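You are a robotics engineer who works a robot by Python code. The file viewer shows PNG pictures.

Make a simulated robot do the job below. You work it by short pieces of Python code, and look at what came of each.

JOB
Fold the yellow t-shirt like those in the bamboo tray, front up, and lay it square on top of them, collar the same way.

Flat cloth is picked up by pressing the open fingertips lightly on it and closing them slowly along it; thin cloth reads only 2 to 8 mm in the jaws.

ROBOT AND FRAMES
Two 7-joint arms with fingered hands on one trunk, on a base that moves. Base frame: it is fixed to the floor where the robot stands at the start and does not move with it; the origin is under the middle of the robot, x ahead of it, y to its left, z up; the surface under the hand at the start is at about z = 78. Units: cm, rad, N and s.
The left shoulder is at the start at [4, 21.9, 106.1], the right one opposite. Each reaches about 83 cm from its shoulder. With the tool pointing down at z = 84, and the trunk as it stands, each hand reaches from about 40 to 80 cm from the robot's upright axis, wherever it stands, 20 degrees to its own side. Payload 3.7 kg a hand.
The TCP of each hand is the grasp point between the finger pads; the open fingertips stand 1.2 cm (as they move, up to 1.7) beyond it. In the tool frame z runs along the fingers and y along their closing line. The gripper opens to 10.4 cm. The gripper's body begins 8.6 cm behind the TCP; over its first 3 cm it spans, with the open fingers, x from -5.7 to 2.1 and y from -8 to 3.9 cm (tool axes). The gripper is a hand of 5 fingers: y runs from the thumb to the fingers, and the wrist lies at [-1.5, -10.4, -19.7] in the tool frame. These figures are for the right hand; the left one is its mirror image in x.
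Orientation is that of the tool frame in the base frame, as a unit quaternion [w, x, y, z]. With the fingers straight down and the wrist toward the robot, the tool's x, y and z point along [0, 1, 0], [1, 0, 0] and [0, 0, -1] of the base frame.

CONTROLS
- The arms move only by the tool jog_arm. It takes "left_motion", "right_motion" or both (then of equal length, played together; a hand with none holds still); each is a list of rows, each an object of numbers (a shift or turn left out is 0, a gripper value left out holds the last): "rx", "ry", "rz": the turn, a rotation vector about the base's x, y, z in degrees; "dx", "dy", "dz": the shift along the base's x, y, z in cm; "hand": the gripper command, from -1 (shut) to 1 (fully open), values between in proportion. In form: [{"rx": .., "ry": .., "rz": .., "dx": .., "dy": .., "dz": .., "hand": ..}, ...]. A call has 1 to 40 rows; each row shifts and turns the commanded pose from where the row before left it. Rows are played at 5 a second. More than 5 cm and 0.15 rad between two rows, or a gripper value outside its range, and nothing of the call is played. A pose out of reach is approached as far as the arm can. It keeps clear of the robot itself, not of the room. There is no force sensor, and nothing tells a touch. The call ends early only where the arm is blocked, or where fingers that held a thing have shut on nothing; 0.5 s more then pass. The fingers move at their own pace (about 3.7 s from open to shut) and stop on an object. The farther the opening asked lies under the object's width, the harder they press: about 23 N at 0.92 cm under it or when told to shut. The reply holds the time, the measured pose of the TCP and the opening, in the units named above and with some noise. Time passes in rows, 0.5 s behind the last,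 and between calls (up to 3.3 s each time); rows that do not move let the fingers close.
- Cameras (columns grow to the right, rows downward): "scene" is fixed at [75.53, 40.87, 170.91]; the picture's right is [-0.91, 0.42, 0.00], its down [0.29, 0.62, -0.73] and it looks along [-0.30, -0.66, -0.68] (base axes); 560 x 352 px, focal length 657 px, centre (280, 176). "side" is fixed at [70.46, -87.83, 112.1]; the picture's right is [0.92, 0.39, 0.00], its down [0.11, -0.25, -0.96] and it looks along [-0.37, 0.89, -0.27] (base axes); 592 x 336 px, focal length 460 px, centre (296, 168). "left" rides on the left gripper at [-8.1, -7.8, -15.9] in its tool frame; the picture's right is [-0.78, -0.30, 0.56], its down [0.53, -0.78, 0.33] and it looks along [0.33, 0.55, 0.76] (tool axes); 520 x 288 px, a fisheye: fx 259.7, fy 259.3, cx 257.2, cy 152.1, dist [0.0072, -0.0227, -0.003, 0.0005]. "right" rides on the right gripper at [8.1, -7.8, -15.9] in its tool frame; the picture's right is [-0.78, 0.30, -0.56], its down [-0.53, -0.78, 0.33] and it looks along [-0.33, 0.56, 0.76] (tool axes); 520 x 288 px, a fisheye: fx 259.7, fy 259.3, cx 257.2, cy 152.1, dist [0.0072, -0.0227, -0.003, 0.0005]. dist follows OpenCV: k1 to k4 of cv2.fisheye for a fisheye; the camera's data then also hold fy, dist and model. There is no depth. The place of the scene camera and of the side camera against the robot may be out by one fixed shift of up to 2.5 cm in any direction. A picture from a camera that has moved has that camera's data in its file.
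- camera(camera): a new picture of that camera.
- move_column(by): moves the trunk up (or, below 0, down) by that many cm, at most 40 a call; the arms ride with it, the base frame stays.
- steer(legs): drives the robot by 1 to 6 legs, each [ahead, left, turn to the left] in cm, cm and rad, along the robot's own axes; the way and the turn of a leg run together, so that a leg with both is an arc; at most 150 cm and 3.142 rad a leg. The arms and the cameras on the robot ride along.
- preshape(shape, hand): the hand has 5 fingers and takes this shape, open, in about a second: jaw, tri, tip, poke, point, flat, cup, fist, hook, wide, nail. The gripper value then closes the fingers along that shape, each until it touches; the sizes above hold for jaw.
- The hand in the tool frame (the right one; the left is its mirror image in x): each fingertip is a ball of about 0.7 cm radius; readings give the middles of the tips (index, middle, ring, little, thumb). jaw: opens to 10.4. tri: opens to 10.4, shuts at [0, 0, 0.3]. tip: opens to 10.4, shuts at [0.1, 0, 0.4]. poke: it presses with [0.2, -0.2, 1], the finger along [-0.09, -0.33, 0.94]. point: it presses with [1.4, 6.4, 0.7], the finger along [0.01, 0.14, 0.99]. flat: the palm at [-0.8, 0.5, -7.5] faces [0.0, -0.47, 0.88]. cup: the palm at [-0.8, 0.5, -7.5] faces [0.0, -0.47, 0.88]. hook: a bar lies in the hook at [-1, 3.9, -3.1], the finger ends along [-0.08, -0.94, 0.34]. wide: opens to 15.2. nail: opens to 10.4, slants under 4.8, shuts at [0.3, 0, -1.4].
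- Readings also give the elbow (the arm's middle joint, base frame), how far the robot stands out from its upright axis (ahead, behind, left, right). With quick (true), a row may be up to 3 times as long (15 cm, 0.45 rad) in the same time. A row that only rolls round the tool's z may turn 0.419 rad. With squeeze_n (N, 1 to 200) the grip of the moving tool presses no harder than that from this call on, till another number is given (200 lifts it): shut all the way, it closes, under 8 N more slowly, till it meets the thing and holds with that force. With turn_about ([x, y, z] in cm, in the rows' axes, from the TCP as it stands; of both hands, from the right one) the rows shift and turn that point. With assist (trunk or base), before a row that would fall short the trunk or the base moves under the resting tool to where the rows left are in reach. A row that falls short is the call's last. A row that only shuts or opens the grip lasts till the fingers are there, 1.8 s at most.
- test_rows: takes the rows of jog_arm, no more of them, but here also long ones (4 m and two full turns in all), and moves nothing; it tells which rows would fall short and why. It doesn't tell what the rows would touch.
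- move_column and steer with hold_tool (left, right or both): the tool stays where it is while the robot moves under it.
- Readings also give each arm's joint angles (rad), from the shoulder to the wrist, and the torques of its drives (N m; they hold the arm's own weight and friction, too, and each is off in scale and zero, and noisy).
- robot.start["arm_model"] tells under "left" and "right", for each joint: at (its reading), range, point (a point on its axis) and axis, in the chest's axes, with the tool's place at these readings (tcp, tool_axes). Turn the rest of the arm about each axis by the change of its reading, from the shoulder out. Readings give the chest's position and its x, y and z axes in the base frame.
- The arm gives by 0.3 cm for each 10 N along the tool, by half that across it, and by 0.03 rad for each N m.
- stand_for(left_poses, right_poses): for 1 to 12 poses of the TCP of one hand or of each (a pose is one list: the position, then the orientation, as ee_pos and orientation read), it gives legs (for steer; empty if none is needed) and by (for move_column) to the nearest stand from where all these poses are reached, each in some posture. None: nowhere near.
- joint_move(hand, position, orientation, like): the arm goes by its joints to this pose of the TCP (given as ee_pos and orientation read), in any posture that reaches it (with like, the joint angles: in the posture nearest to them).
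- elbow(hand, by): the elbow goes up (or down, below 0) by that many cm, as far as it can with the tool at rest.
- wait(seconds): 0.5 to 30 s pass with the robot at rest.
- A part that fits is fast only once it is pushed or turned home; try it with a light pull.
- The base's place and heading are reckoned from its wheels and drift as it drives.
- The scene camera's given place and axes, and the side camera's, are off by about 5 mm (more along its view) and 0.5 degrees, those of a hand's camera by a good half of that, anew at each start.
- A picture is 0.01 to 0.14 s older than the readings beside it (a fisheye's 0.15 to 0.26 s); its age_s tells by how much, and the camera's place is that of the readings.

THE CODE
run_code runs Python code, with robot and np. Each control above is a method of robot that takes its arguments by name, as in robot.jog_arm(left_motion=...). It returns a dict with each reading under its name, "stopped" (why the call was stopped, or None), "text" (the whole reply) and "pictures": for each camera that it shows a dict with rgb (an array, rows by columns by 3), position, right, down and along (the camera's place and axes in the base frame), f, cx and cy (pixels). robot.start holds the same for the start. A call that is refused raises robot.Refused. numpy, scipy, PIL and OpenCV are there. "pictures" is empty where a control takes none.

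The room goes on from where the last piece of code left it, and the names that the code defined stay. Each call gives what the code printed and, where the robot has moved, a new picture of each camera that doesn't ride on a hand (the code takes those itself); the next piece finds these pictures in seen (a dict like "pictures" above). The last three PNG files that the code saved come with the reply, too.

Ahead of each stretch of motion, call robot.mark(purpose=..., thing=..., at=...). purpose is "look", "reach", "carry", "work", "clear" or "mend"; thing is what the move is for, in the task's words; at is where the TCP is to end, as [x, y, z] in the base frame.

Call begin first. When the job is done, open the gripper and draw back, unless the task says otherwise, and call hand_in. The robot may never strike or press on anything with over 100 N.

Request:
begin()

```text
The code runs in /workdir/runs/start0.
clock: 0.0
left_ee_pos: [35.85, -5.38, 108.21]
left_orientation: [0.001, 0.707, 0.707, 0.004]
left_opening: 10.37
left_shape: jaw
left_fingertips: [[-0.56, 5.79, 0.32], [1.11, 5.91, 0.32], [2.78, 5.99, 0.04], [4.38, 5.75, -1.87], [0.02, -5.97, 0.18]]
left_joint angles: [2.229, 0.169, -1.429, 1.857, 1.616, -1.707, 1.689]
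left_joint torques: [10.7, 2.17, 5.47, -3.35, -0.76, 0.01, 0.05]
left_elbow: [28.81, 25.29, 125.6]
right_ee_pos: [35.26, -39.24, 105.62]
right_orientation: [-0.001, 0.707, 0.708, -0.004]
right_opening: 10.37
right_shape: jaw
right_fingertips: [[0.66, 5.79, 0.26], [-1.0, 5.93, 0.38], [-2.81, 5.89, 0.0], [-4.32, 5.72, -1.93], [0.0, -5.88, 0.24]]
right_joint angles: [0.483, 1.62, 0.236, 2.094, 1.648, -1.618, 0.529]
right_joint torques: [4.93, 10.05, 6.48, -0.65, -0.49, 0.71, 0.04]
right_elbow: [4.79, -53.61, 108.8]
trunk travel left (down, up): [-29.8, 17.3]
robot x, y, heading: [-0.17, -0.34, -0.0]
stands out: [43.0, 40.0, 31.0, 60.0]
chest position: [0.05, -0.22, 106.07]
chest axes: [[1.0, 0.0, -0.0005], [0.0, 1.0, 0.0021], [0.0005, -0.0021, 1.0]]
at 0 s; pictures: scene, side
```

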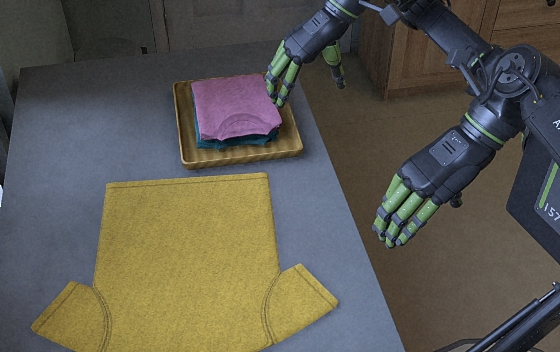

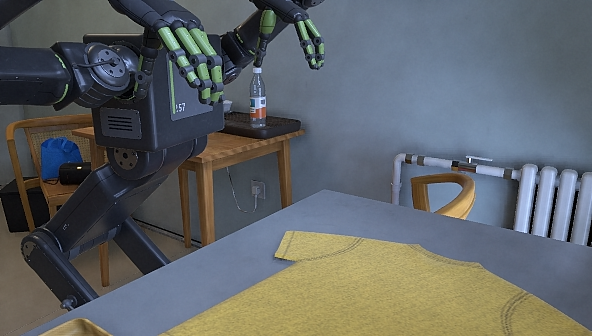

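```python
import numpy as np, cv2, json
from PIL import Image
print(robot.start.keys())
P={}
for c in ['scene','side','left','right']:
    r=robot.camera(camera=c)
    P[c]=r['pictures'][c]
    print(c,{k:v for k,v in P[c].items() if k!='rgb'})
def save(p,name,s=3,crop=None):
    im=p['rgb'] if isinstance(p,dict) else p
    if crop: im=im[crop[1]:crop[3],crop[0]:crop[2]]
    im=cv2.resize(im,None,fx=s,fy=s,interpolation=cv2.INTER_CUBIC)
    Image.fromarray(im).save(name)
save(P['scene'],'scene.png',3)
save(P['left'],'left.png',2)
save(P['right'],'right.png',2)
print(robot.start['arm_model'])
```

```text
dict_keys(['stopped', 'text', 'clock', 'left_ee_pos', 'left_orientation', 'left_opening', 'left_shape', 'left_fingertips', 'left_joint angles', 'left_joint torques', 'left_elbow', 'right_ee_pos', 'right_orientation', 'right_opening', 'right_shape', 'right_fingertips', 'right_joint angles', 'right_joint torques', 'right_elbow', 'trunk travel left (down, up)', 'robot x, y, heading', 'stands out', 'chest position', 'chest axes', 'pictures', 'arm_model'])
scene {'position': array([ 75.53,  40.87, 170.91]), 'right': array([-0.9085,  0.4179,  0.    ]), 'down': array([ 0.2858,  0.6212, -0.7296]), 'along': array([-0.3049, -0.6629, -0.6838]), 'f': 656.8, 'cx': 280.0, 'cy': 176.0, 'age_s': 0.113}
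side {'position': array([ 70.46, -87.83, 112.1 ]), 'right': array([0.9217, 0.3878, 0.    ]), 'down': array([ 0.1064, -0.2529, -0.9616]), 'along': array([-0.3729,  0.8864, -0.2744]), 'f': 460.3, 'cx': 296.0, 'cy': 168.0, 'age_s': 0.104}
left {'position': array([ 27.91, -13.6 , 123.99]), 'right': array([-0.2924, -0.7743, -0.5614]), 'down': array([-0.7754,  0.5356, -0.3347]), 'along': array([ 0.5597,  0.3374, -0.7569]), 'f': 259.7, 'cx': 257.2, 'cy': 152.1, 'fy': 259.3, 'dist': array([ 0.0072, -0.0227, -0.003 ,  0.0005]), 'model': 'fisheye', 'age_s': 0.174}
right {'position': array([ 27.62, -31.02, 121.6 ]), 'right': array([ 0.3017, -0.7725,  0.5588]), 'down': array([-0.7783, -0.538 , -0.3236]), 'along': array([ 0.5507, -0.3373, -0.7636]), 'f': 259.7, 'cx': 257.2, 'cy': 152.1, 'fy': 259.3, 'dist': array([ 0.0072, -0.0227, -0.003 ,  0.0005]), 'model': 'fisheye', 'age_s': 0.216}
{'left': {'at': [2.22809, 0.17017, -1.42925, 1.85651, 1.61617, -1.7078, 1.68948], 'range': [[-1.15192, 2.96706], [-0.40143, 2.56563], [-2.56563, 2.56563], [0.03491, 2.51327], [-2.86234, 2.86234], [-2.00713, 2.00713], [-3.00197, 3.00197]], 'point': [[3.95, 15.29, 0.03], [3.95, 22.14, 0.01], [11.38, 23.76, 5.74], [28.79, 25.6, 19.55], [28.67, 16.16, 21.18], [25.17, -3.43, 21.93], [28.52, -3.43, 17.56]], 'axis': [[0.0, -1.0, 0.0021], [-0.6113, 0.0017, 0.7914], [-0.7799, -0.1706, -0.6021], [0.6241, -0.1407, -0.7686], [0.1753, 0.9838, -0.0377], [-0.7889, 0.1175, -0.6032], [-0.6074, -0.0001, 0.7944]], 'slides': [False, False, False, False, False, False, False], 'tcp': [35.76, -4.93, 2.28], 'tool_axes': [[-0.0008, 1.0, -0.0005], [1.0, 0.0008, 0.007], [0.007, -0.0005, -1.0]]}, 'right': {'at': [0.48381, 1.62019, 0.2351, 2.09474, 1.64829, -1.61775, 0.52901], 'range': [[-1.15192, 2.96706], [-0.40143, 2.56563], [-2.56563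, 2.56563], [0.03491, 2.51327], [-2.86234, 2.86234], [-2.00713, 2.00713], [-3.00197, 3.00197]], 'point': [[3.95, -14.84, 0.09], [3.95, -21.69, 0.11], [3.73, -31.19, 0.54], [4.73, -53.34, 2.88], [11.65, -50.27, 8.74], [24.85, -40.11, 19.64], [28.14, -40.14, 15.23]], 'axis': [[0.0, -1.0, 0.0021], [-0.885, -0.001, -0.4656], [-0.023, -0.9987, 0.0458], [-0.6584, 0.0496, 0.7511], [0.6629, 0.5107, 0.5474], [0.4064, -0.8596, 0.3099], [0.597, -0.007, -0.8022]], 'slides': [False, False, False, False, False, False, False], 'tcp': [35.18, -38.78, -0.16], 'tool_axes': [[-0.0016, 0.9999, -0.0099], [1.0, 0.0016, -0.006], [-0.006, -0.0099, -0.9999]]}}
at 0 s; pictures: scene.png, left.png, right.png
```

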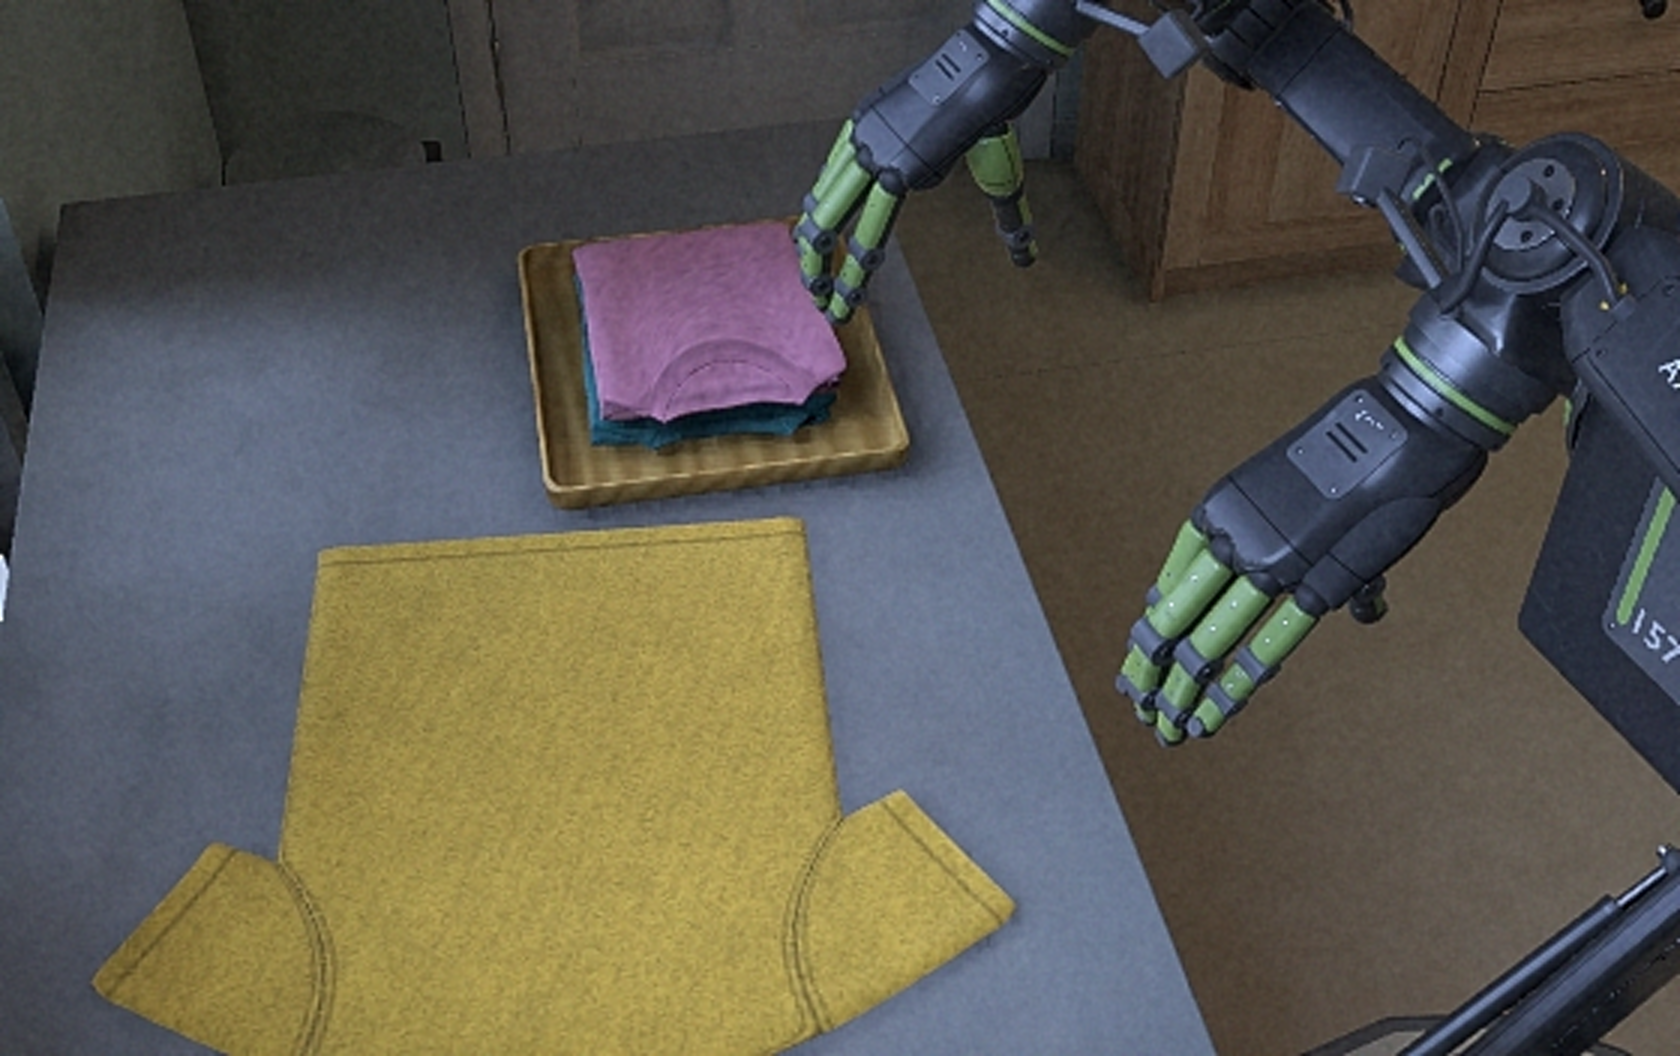

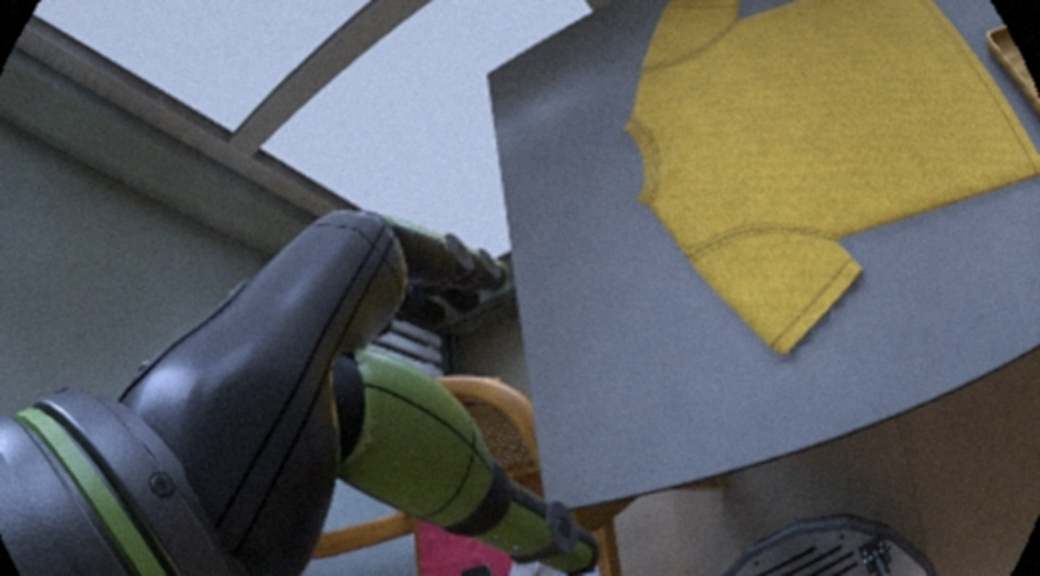

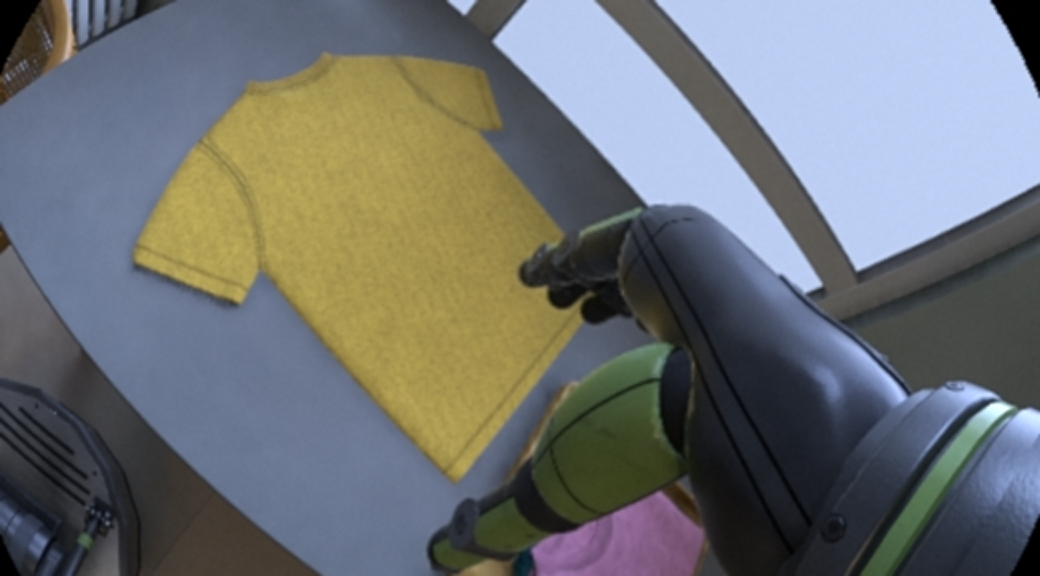

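```python
def proj(p,X):
    X=np.asarray(X,float); d=X-p['position']
    x=d@p['right']; y=d@p['down']; z=d@p['along']
    if p.get('model')=='fisheye':
        r=np.hypot(x,y); th=np.arctan2(r,z); k=p['dist']
        thd=th*(1+k[0]*th**2+k[1]*th**4+k[2]*th**6+k[3]*th**8)
        s=thd/np.maximum(r,1e-9)
        u=p['f']*x*s+p['cx']; v=p['fy']*y*s+p['cy']
        bad=th>1.35
    else:
        u=p['f']*x/z+p['cx']; v=p['f']*y/z+p['cy']; bad=z<=0
    u=np.where(bad,-1e4,u); v=np.where(bad,-1e4,v)
    return np.stack([u,v],-1)
def ray(p,u,v):
    if p.get('model')=='fisheye':
        a=(u-p['cx'])/p['f']; b=(v-p['cy'])/p['fy']; thd=np.hypot(a,b); k=p['dist']; th=thd
        for i in range(30):
            th=th-(th*(1+k[0]*th**2+k[1]*th**4+k[2]*th**6+k[3]*th**8)-thd)/(1+3*k[0]*th**2+5*k[1]*th**4+7*k[2]*th**6+9*k[3]*th**8)
        s=np.sin(th)/max(thd,1e-9); d=a*s*p['right']+b*s*p['down']+np.cos(th)*p['along']
    else:
        d=(u-p['cx'])/p['f']*p['right']+(v-p['cy'])/p['f']*p['down']+p['along']
    return d/np.linalg.norm(d)
def hit(p,u,v,z=78):
    d=ray(p,u,v); t=(z-p['position'][2])/d[2]; return p['position']+t*d
def tri(obs):
    A=np.zeros((3,3));b=np.zeros(3)
    for p,u,v in obs:
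        d=ray(p,u,v); M=np.eye(3)-np.outer(d,d); A+=M; b+=M@p['position']
    X=np.linalg.solve(A,b)
    return X,[np.round(proj(p,X)-[u,v],1) for p,u,v in obs]
def ortho(p,z=78,xr=(15,105),yr=(-80,40),s=10,grid=True,step=10):
    # image: up = +x, left=+y
    xs=np.arange(xr[1],xr[0],-1/s); ys=np.arange(yr[1],yr[0],-1/s)
    Y,X=np.meshgrid(ys,xs)
    uv=proj(p,np.stack([X,Y,np.full_like(X,z)],-1)).astype(np.float32)
    im=cv2.remap(p['rgb'],uv[...,0],uv[...,1],cv2.INTER_CUBIC)
    if grid:
        ov=im.copy()
        for x in range(int(np.ceil(xr[0]/step)*step),int(xr[1])+1,step):
            r=int((xr[1]-x)*s); cv2.line(ov,(0,r),(im.shape[1],r),(255,255,255),1)
        for y in range(int(np.ceil(yr[0]/step)*step),int(yr[1])+1,step):
            c=int((yr[1]-y)*s); cv2.line(ov,(c,0),(c,im.shape[0]),(255,255,255),1)
        im=cv2.addWeighted(im,0.7,ov,0.3,0)
        for x in range(int(np.ceil(xr[0]/step)*step),int(xr[1])+1,step):
            r=int((xr[1]-x)*s); cv2.putText(im,str(x),(2,r-2),0,0.45,(255,60,60),1)
        for y in range(int(np.ceil(yr[0]/step)*step),int(yr[1])+1,step):
            c=int((yr[1]-y)*s); cv2.putText(im,str(y),(c+2,12),0,0.45,(255,60,60),1)
    return im
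for c in ['scene','left','right']:
    Image.fromarray(ortho(P[c])).save('o_'+c+'.png')
```

```text
at 0 s; pictures: o_scene.png, o_left.png, o_right.png
```

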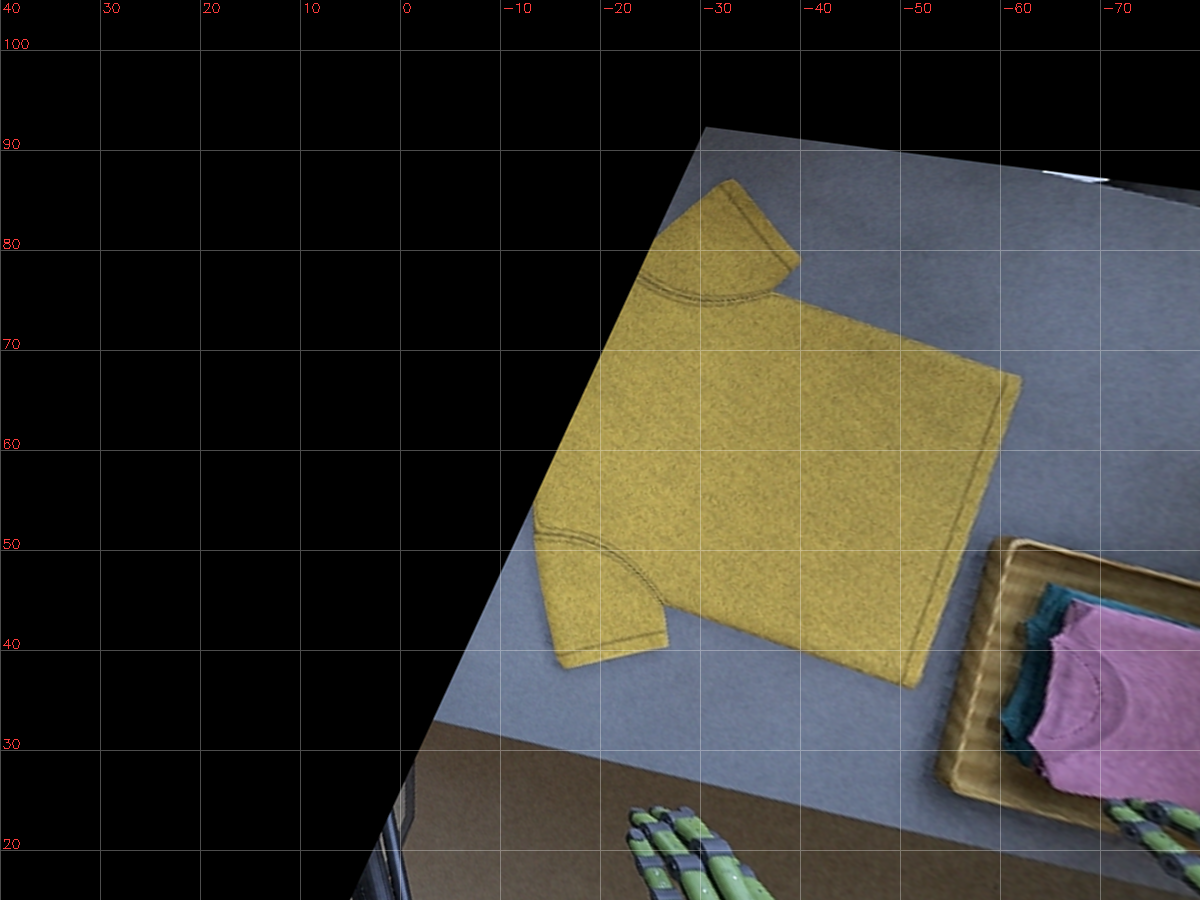

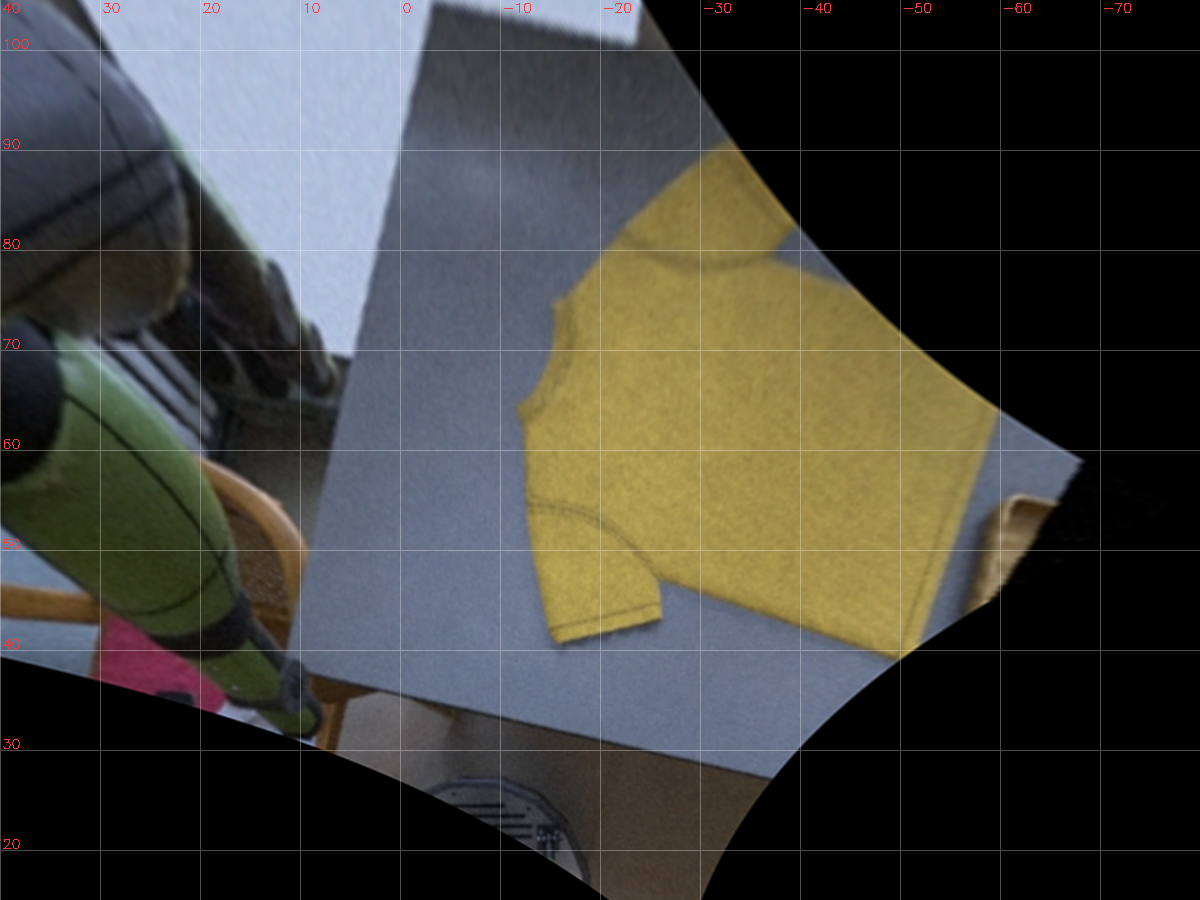

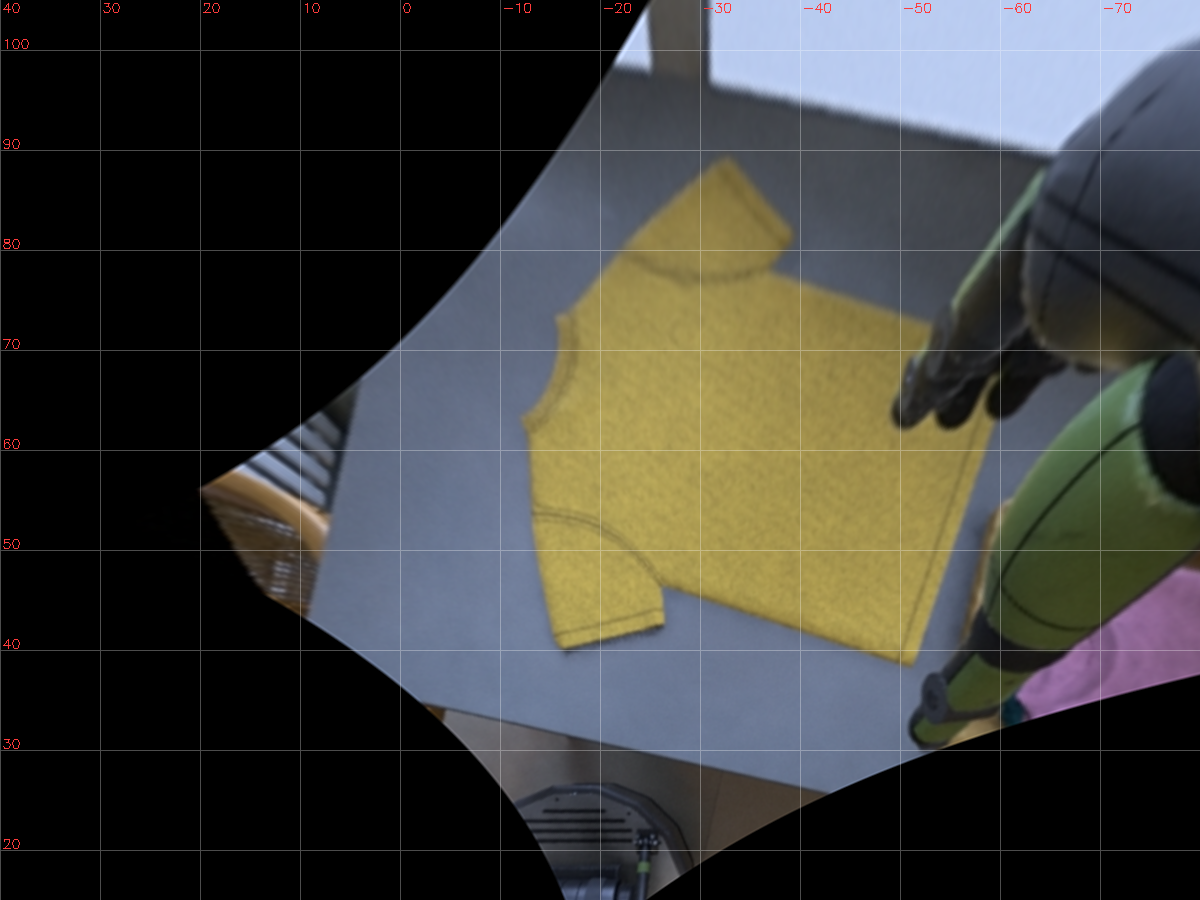

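```python
def avg(c,n=8):
    ps=[robot.camera(camera=c)['pictures'][c] for i in range(n)]
    p=dict(ps[-1]); p['rgb']=np.clip(np.mean([q['rgb'].astype(float) for q in ps],0)+0.5,0,255).astype(np.uint8)
    for k in ['position','right','down','along']: p[k]=np.mean([q[k] for q in ps],0)
    return p
A0={c:avg(c) for c in ['scene','side','left','right']}
save(A0['scene'],'a.png',8,(160,55,320,185))
save(A0['side'],'b.png',4,(240,180,592,336))
save(A0['right'],'c.png',5,(50,10,310,260))
```

```text
at 0 s; pictures: a.png, b.png, c.png
```

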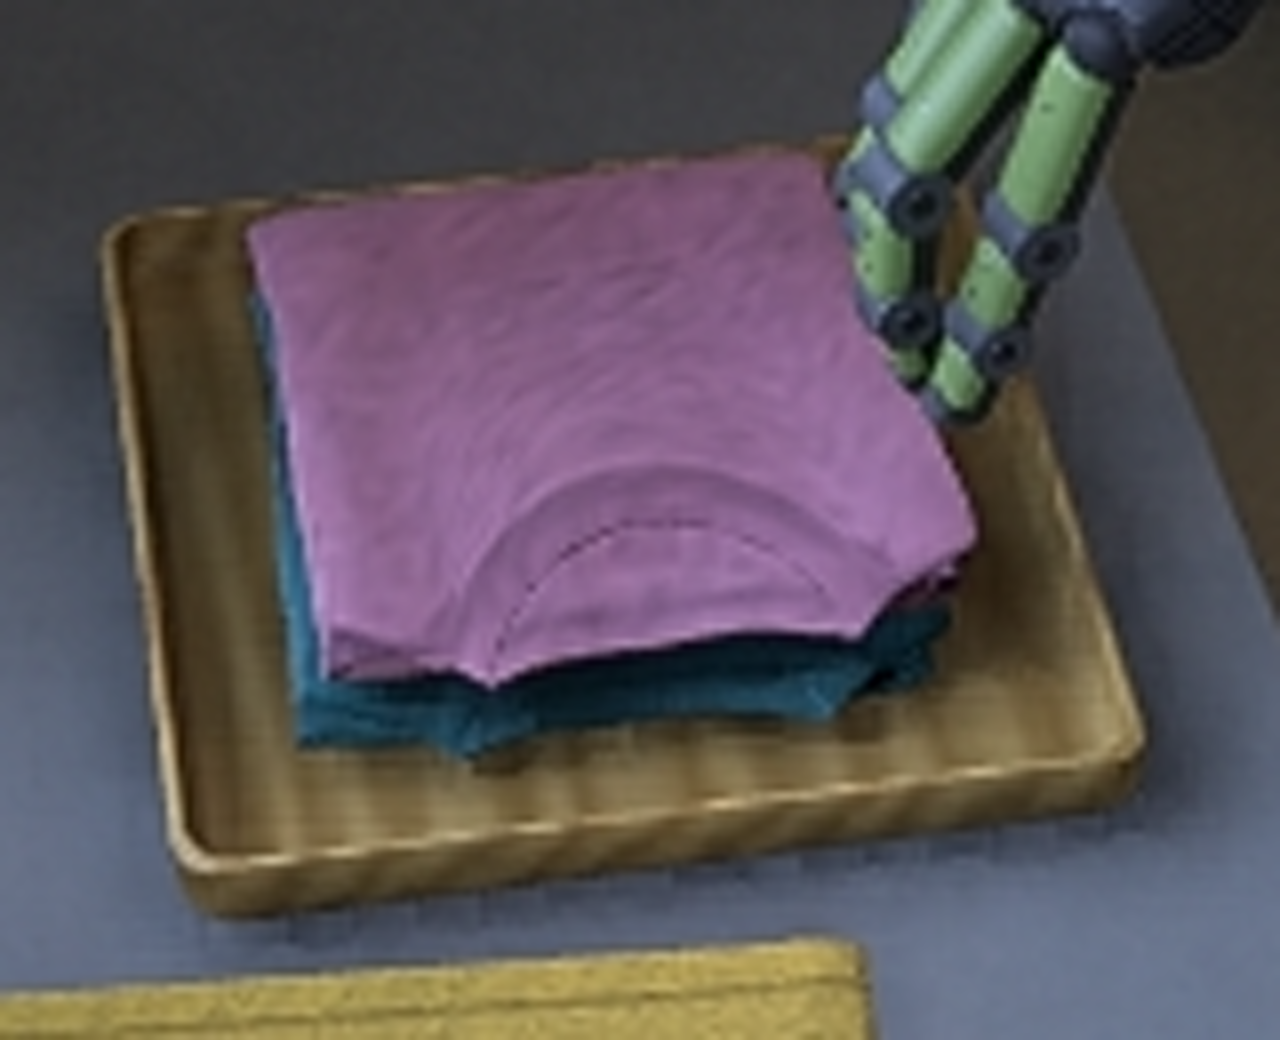

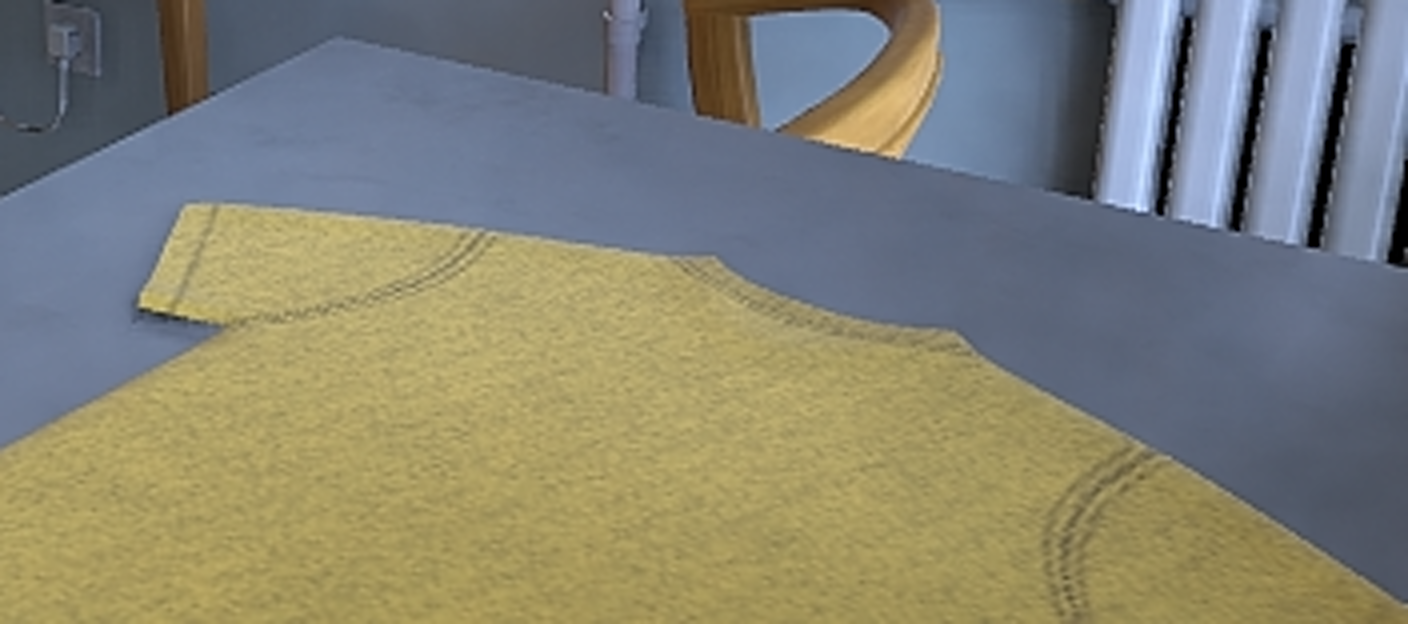

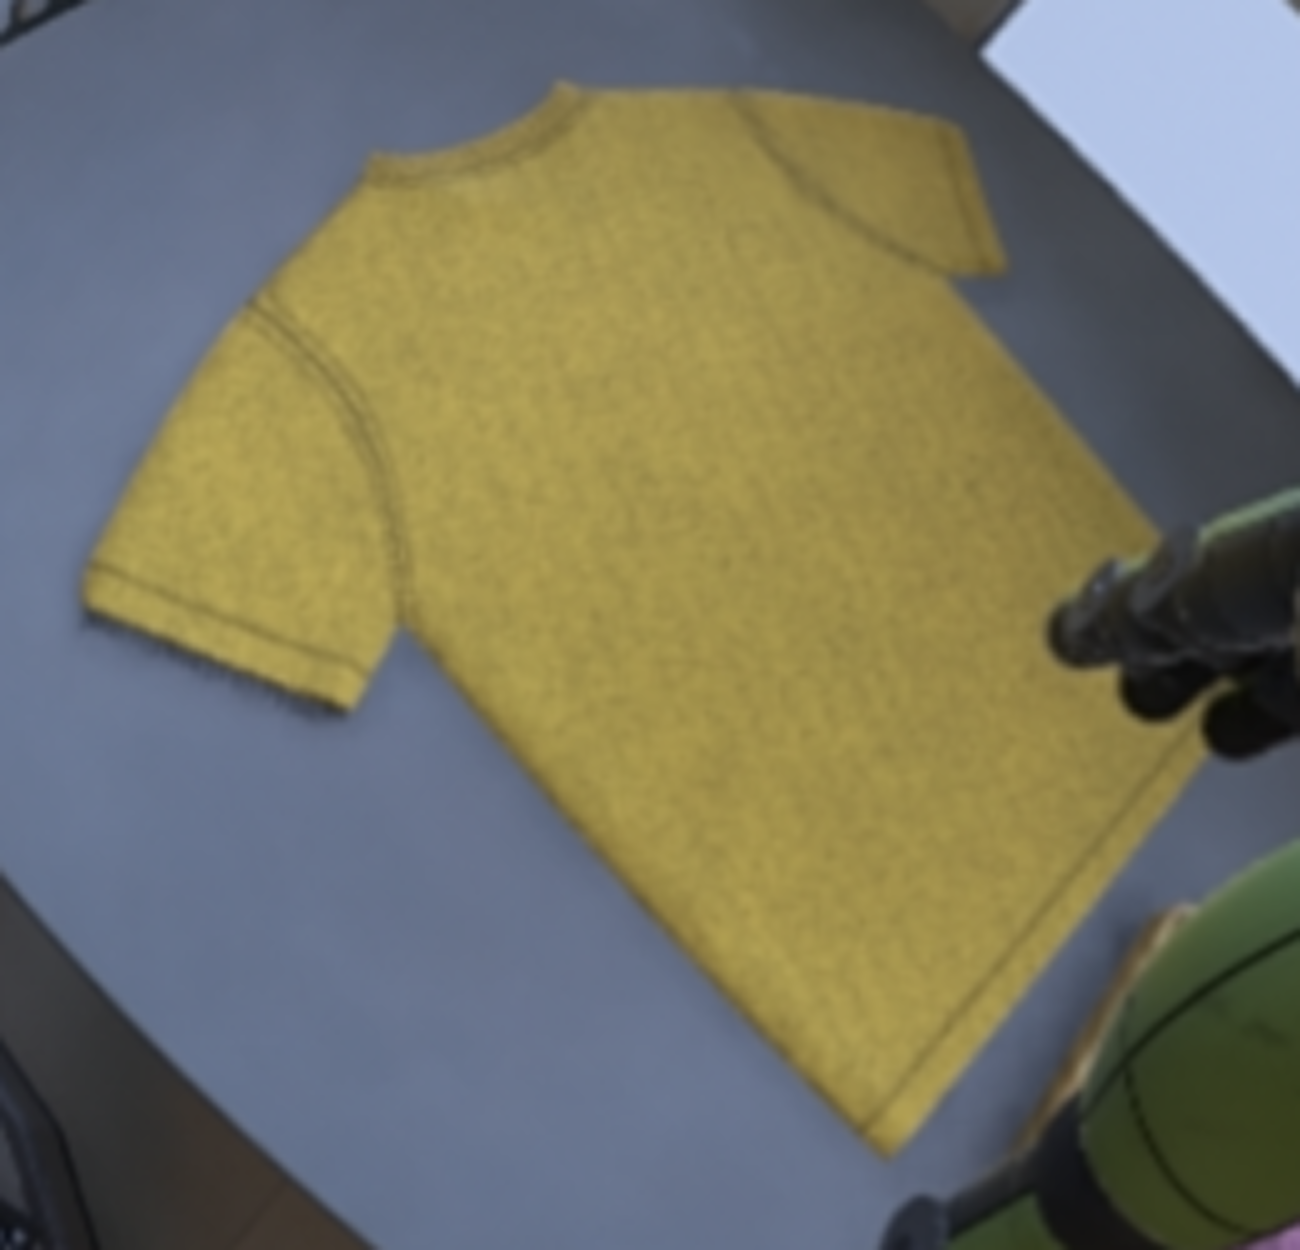

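```python
from scipy.spatial.transform import Rotation as Rot
def q2R(q): return Rot.from_quat([q[1],q[2],q[3],q[0]]).as_matrix()
def R2q(R):
    q=Rot.from_matrix(R).as_quat(); return [float(q[3]),float(q[0]),float(q[1]),float(q[2])]
def tips(r,h):
    return np.array(r[h+'_ee_pos'])+np.array(r[h+'_fingertips'])@q2R(r[h+'_orientation']).T
S=robot.start
def overlay(p,pts,name,s=4,crop=None,col=(255,0,0)):
    im=p['rgb']; ox=oy=0
    if crop: im=im[crop[1]:crop[3],crop[0]:crop[2]]; ox,oy=crop[:2]
    im=cv2.resize(im,None,fx=s,fy=s,interpolation=cv2.INTER_CUBIC)
    for i,uv in enumerate(proj(p,np.array(pts))):
        c=(int((uv[0]-ox)*s),int((uv[1]-oy)*s)); cv2.circle(im,c,3,col,-1); cv2.putText(im,str(i),(c[0]+4,c[1]-4),0,0.5,col,1)
    Image.fromarray(im).save(name)
T=np.vstack([tips(S,'left'),tips(S,'right')])
print(T.round(1))
def gam(p,g=0.6):
    q=dict(p); q['rgb']=(255*(p['rgb']/255.)**g).astype(np.uint8); return q
overlay(gam(A0['scene']),T,'a.png',5,(250,30,490,270))
overlay(gam(A0['side']),T,'b.png',6,(130,0,350,130))
save(A0['left'],'c.png',4,(230,0,520,288))
```

```text
[[ 41.6  -5.9 107.9]
 [ 41.8  -4.3 107.9]
 [ 41.8  -2.6 108.2]
 [ 41.6  -1.  110.1]
 [ 29.9  -5.4 108. ]
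 [ 41.  -38.6 105.3]
 [ 41.2 -40.2 105.2]
 [ 41.2 -42.  105.6]
 [ 41.  -43.5 107.5]
 [ 29.4 -39.2 105.4]]
at 0 s; pictures: a.png, b.png, c.png
```

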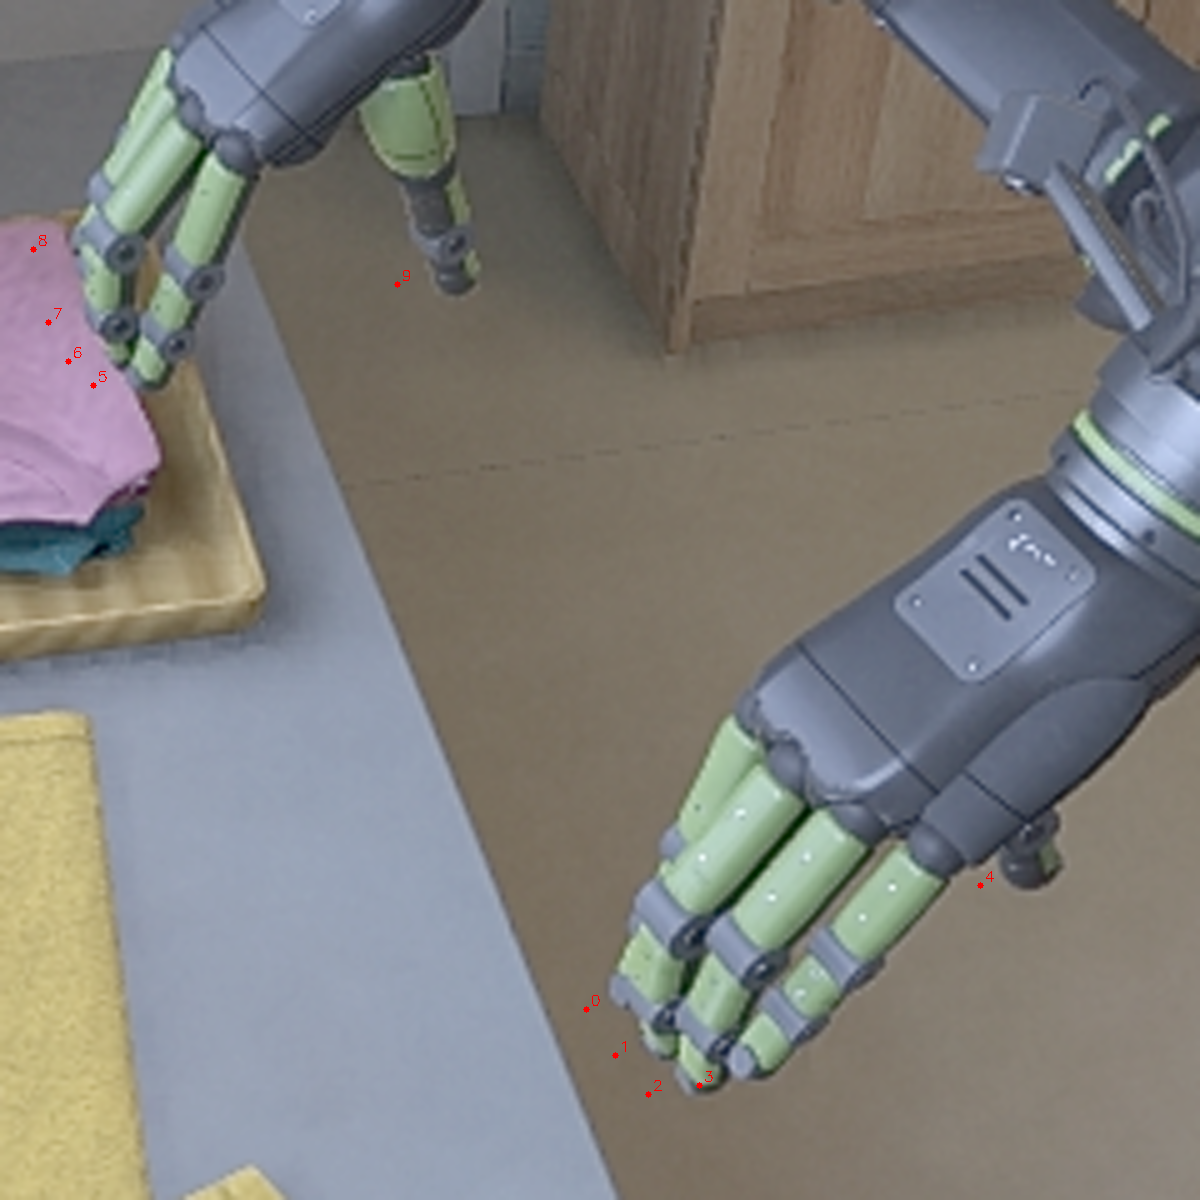

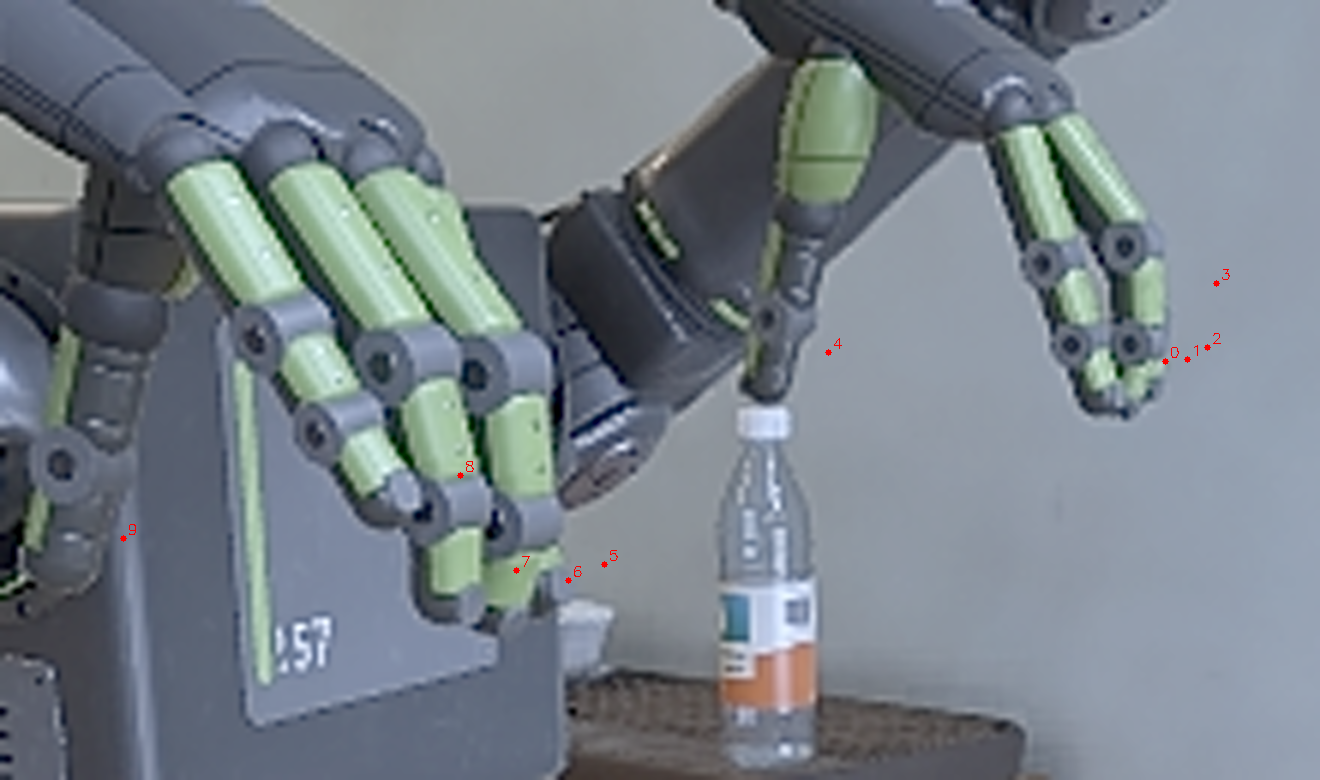

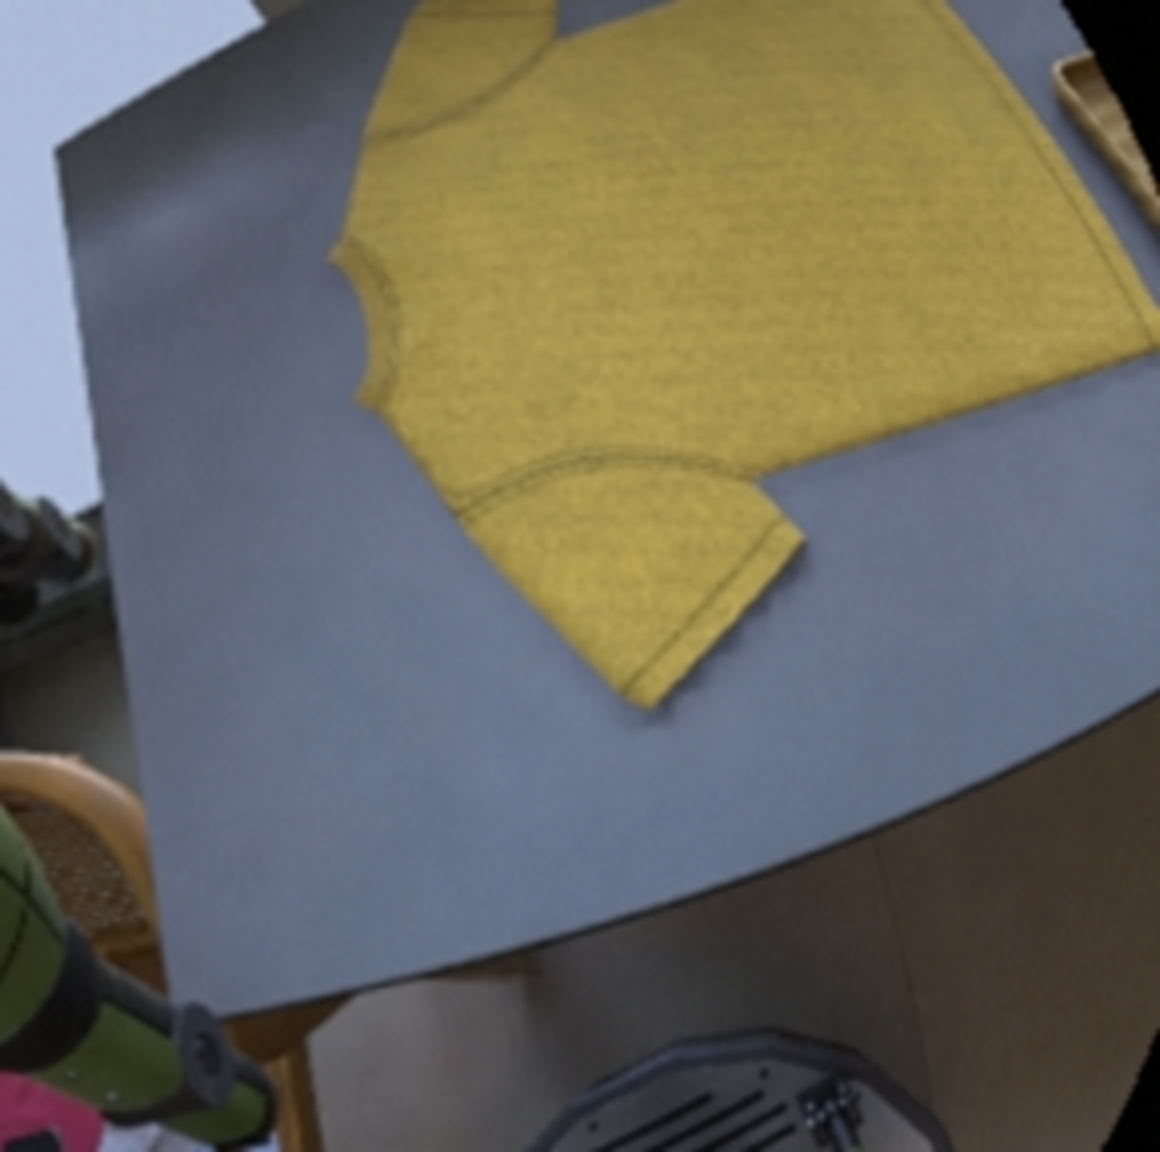

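```python
from scipy.optimize import least_squares
def px(U,V,s,ox=0,oy=0): return (U/s+ox,V/s+oy)
sc=lambda U,V:px(U,V,3); rt=lambda U,V:px(U,V,5,50,10); sd=lambda U,V:px(U,V,4,240,180); lf=lambda U,V:px(U,V,4,230,0)
LM={
'hemN':{'scene':sc(804,517),'right':rt(888,1163)},
'hemF':{'scene':sc(319,549)},
'pitN':{'scene':sc(840,818),'right':rt(403,623),'side':sd(232,326),'left':lf(757,481)},
'pitF':{'scene':sc(280,860),'right':rt(945,277),'left':lf(556,41)},
'slNlo':{'scene':sc(901,790),'right':rt(352,712),'side':sd(138,304),'left':lf(806,540)},
'slNup':{'scene':sc(1016,907),'right':rt(83,603),'side':sd(185,204),'left':lf(651,711)},
'slFlo':{'scene':sc(215,842),'right':rt(1008,271)},
'slFup':{'scene':sc(92,984),'right':rt(961,124)},
'colN':{'right':rt(372,152),'side':sd(716,256),'left':lf(357,400)},
'colF':{'right':rt(561,80),'side':sd(956,330),'left':lf(329,257)},
'shN':{'right':rt(256,295),'side':sd(484,231),'left':lf(459,514),'scene':sc(824,1032)},
'shF':{'right':rt(733,90),'side':sd(1155,450),'left':lf(364,139)},
'tabFL':{'left':lf(56,150)},
'tabNL':{'side':sd(340,37)},
}
tipobs=[('scene',4,px(1028,862,5,250,30)),('scene',9,px(455,272,5,250,30)),('scene',5,px(148,372,5,250,30)),('scene',2,px(702,1070,5,250,30)),('scene',3,px(752,1058,5,250,30)),('scene',1,px(662,1036,5,250,30)),
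('side',4,px(767,378,6,130,0)),('side',9,px(60,565,6,130,0)),('side',8,px(388,498,6,130,0)),('side',7,px(447,596,6,130,0)),('side',0,px(1100,390,6,130,0)),('side',6,px(497,604,6,130,0))]
cams=['scene','side','left','right']; names=list(LM)
def adj(p,dp,dr):
    q=dict(p); R=Rot.from_rotvec(dr).as_matrix(); q['position']=p['position']+dp
    for k in ['right','down','along']: q[k]=R@p[k]
    return q
def unpack(x):
    sh=x[:3]; C={}
    for i,c in enumerate(cams):
        C[c]=adj(A0[c],x[3+6*i:6+6*i]+(sh if i<2 else 0),x[6+6*i:9+6*i])
    return C,x[27],x[28:].reshape(-1,2)
def res(x):
    C,z,L=unpack(x); r=[x[:3]/1.5,[(z-78.5)/1.0]]
    for i,c in enumerate(cams):
        r+= [x[3+6*i:6+6*i]/(0.4 if i<2 else 0.35), x[6+6*i:9+6*i]/(0.007 if i<2 else 0.007)]
    for n,l in zip(names,L):
        for c,uv in LM[n].items(): r.append((proj(C[c],[l[0],l[1],z-(0.6 if n[:3]=='tab' else 0)])-uv)/0.8)
    for c,i,uv in tipobs: r.append((proj(C[c],T[i])-uv)/2.0)
    return np.concatenate(r)
x0=np.concatenate([np.zeros(27),[78.5]]+[hit(A0[list(LM[n])[0]],*list(LM[n].values())[0])[:2] for n in names])
sol=least_squares(res,x0); C,zs,L=unpack(sol.x); CAL=sol.x.copy()
print(sol.cost,sol.x[:27].round(3),zs, np.sqrt(np.diag(np.linalg.inv(sol.jac.T@sol.jac)))[27])
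LP=dict(zip(names,L))
for n in names: print(n,LP[n].round(2))
def fix(p,c):
    i=cams.index(c); return adj(p,CAL[3+6*i:6+6*i]+(CAL[:3] if i<2 else 0),CAL[6+6*i:9+6*i])
mid=lambda a,b:(LP[a]+LP[b])/2
ax=mid('colN','colF')-mid('hemN','hemF'); print('len',np.linalg.norm(ax),np.degrees(np.arctan2(-ax[0],ax[1])))
V=ax/np.linalg.norm(ax); U=np.array([V[1],-V[0]]); O=mid('hemN','hemF'); print(O,U,V)
for n in names: print(n,np.round([(LP[n]-O)@U,(LP[n]-O)@V],1))
# stack
st=lambda U_,V_:px(U_,V_,8,160,55)
for z in [82,83,84,85]:
    pts={k:hit(C['scene'],*st(*v),z)[:2] for k,v in dict(colF=(493,686),colN=(860,636),shF=(328,630),shN=(975,540),botF=(248,228),botN=(808,152)).items()}
    print(z,{k:v.round(1).tolist() for k,v in pts.items()})
    d=lambda a,b:round(float(np.linalg.norm(pts[a]-pts[b])),1)
    a=(pts['colF']+pts['colN']-pts['botF']-pts['botN'])/2
    print(' collar',d('colF','colN'),'w',d('shF','shN'),d('botF','botN'),'len',np.linalg.norm(a).round(1),np.degrees(np.arctan2(-a[0],a[1])).round(1))
```

```text
16.45347384342731 [ 1.348e+00  2.550e-01  4.440e-01  1.150e-01  1.530e-01  7.300e-02
  2.000e-03 -2.000e-03  6.000e-03 -1.900e-02 -1.350e-01 -4.200e-02
  5.000e-03 -2.000e-03 -4.000e-03  5.400e-02 -7.300e-02 -2.180e-01
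 -1.000e-03  7.000e-03  1.000e-03 -6.100e-02  2.240e-01  1.260e-01
  5.000e-03 -0.000e+00 -0.000e+00] 78.27965865208515 0.20764031161600932
hemN [ 38.09 -50.79]
hemF [ 69.48 -61.54]
pitN [ 46.49 -25.89]
pitF [ 77.79 -36.47]
slNlo [ 42.51 -26.11]
slNup [ 40.1  -15.79]
slFlo [ 81.01 -39.28]
slFup [ 89.18 -32.4 ]
colN [ 63.33 -11.74]
colF [ 73.29 -15.28]
shN [ 53.63 -12.95]
shF [ 80.04 -21.97]
tabFL [103.29  -3.54]
tabNL [38.03 11.97]
len 45.05704964962473 -18.805933535688936
[ 53.78801542 -56.16370887] [ 0.94661588 -0.32236373] [0.32236373 0.94661588]
hemN [-16.6   0. ]
hemF [16.6 -0. ]
pitN [-16.7  26.3]
pitF [16.4 26.4]
slNlo [-20.4  24.8]
slNup [-26.   33.8]
slFlo [20.3 24.8]
slFup [25.8 33.9]
colN [-5.3 45.1]
colF [ 5.3 45. ]
shN [-14.1  40.9]
shF [13.8 40.8]
tabFL [29.9 65.8]
tabNL [-36.9  59.4]
82 {'colF': [44.6, -60.1], 'colN': [35.0, -58.0], 'shF': [47.8, -64.1], 'shN': [30.5, -60.4], 'botF': [43.8, -82.4], 'botN': [27.4, -79.2]}
 collar 9.8 w 17.7 16.7 len 22.2 -10.9
83 {'colF': [45.0, -59.0], 'colN': [35.5, -56.9], 'shF': [48.1, -62.9], 'shN': [31.1, -59.3], 'botF': [44.2, -81.0], 'botN': [28.0, -77.9]}
 collar 9.7 w 17.5 16.5 len 21.9 -10.9
84 {'colF': [45.4, -57.8], 'colN': [36.0, -55.8], 'shF': [48.5, -61.7], 'shN': [31.6, -58.2], 'botF': [44.6, -79.7], 'botN': [28.5, -76.5]}
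 collar 9.6 w 17.3 16.3 len 21.7 -10.9
85 {'colF': [45.7, -56.7], 'colN': [36.4, -54.7], 'shF': [48.8, -60.5], 'shN': [32.1, -57.0], 'botF': [45.0, -78.3], 'botN': [29.1, -75.2]}
 collar 9.5 w 17.1 16.1 len 21.4 -10.9
at 0 s; pictures: none, as the robot has not moved
```

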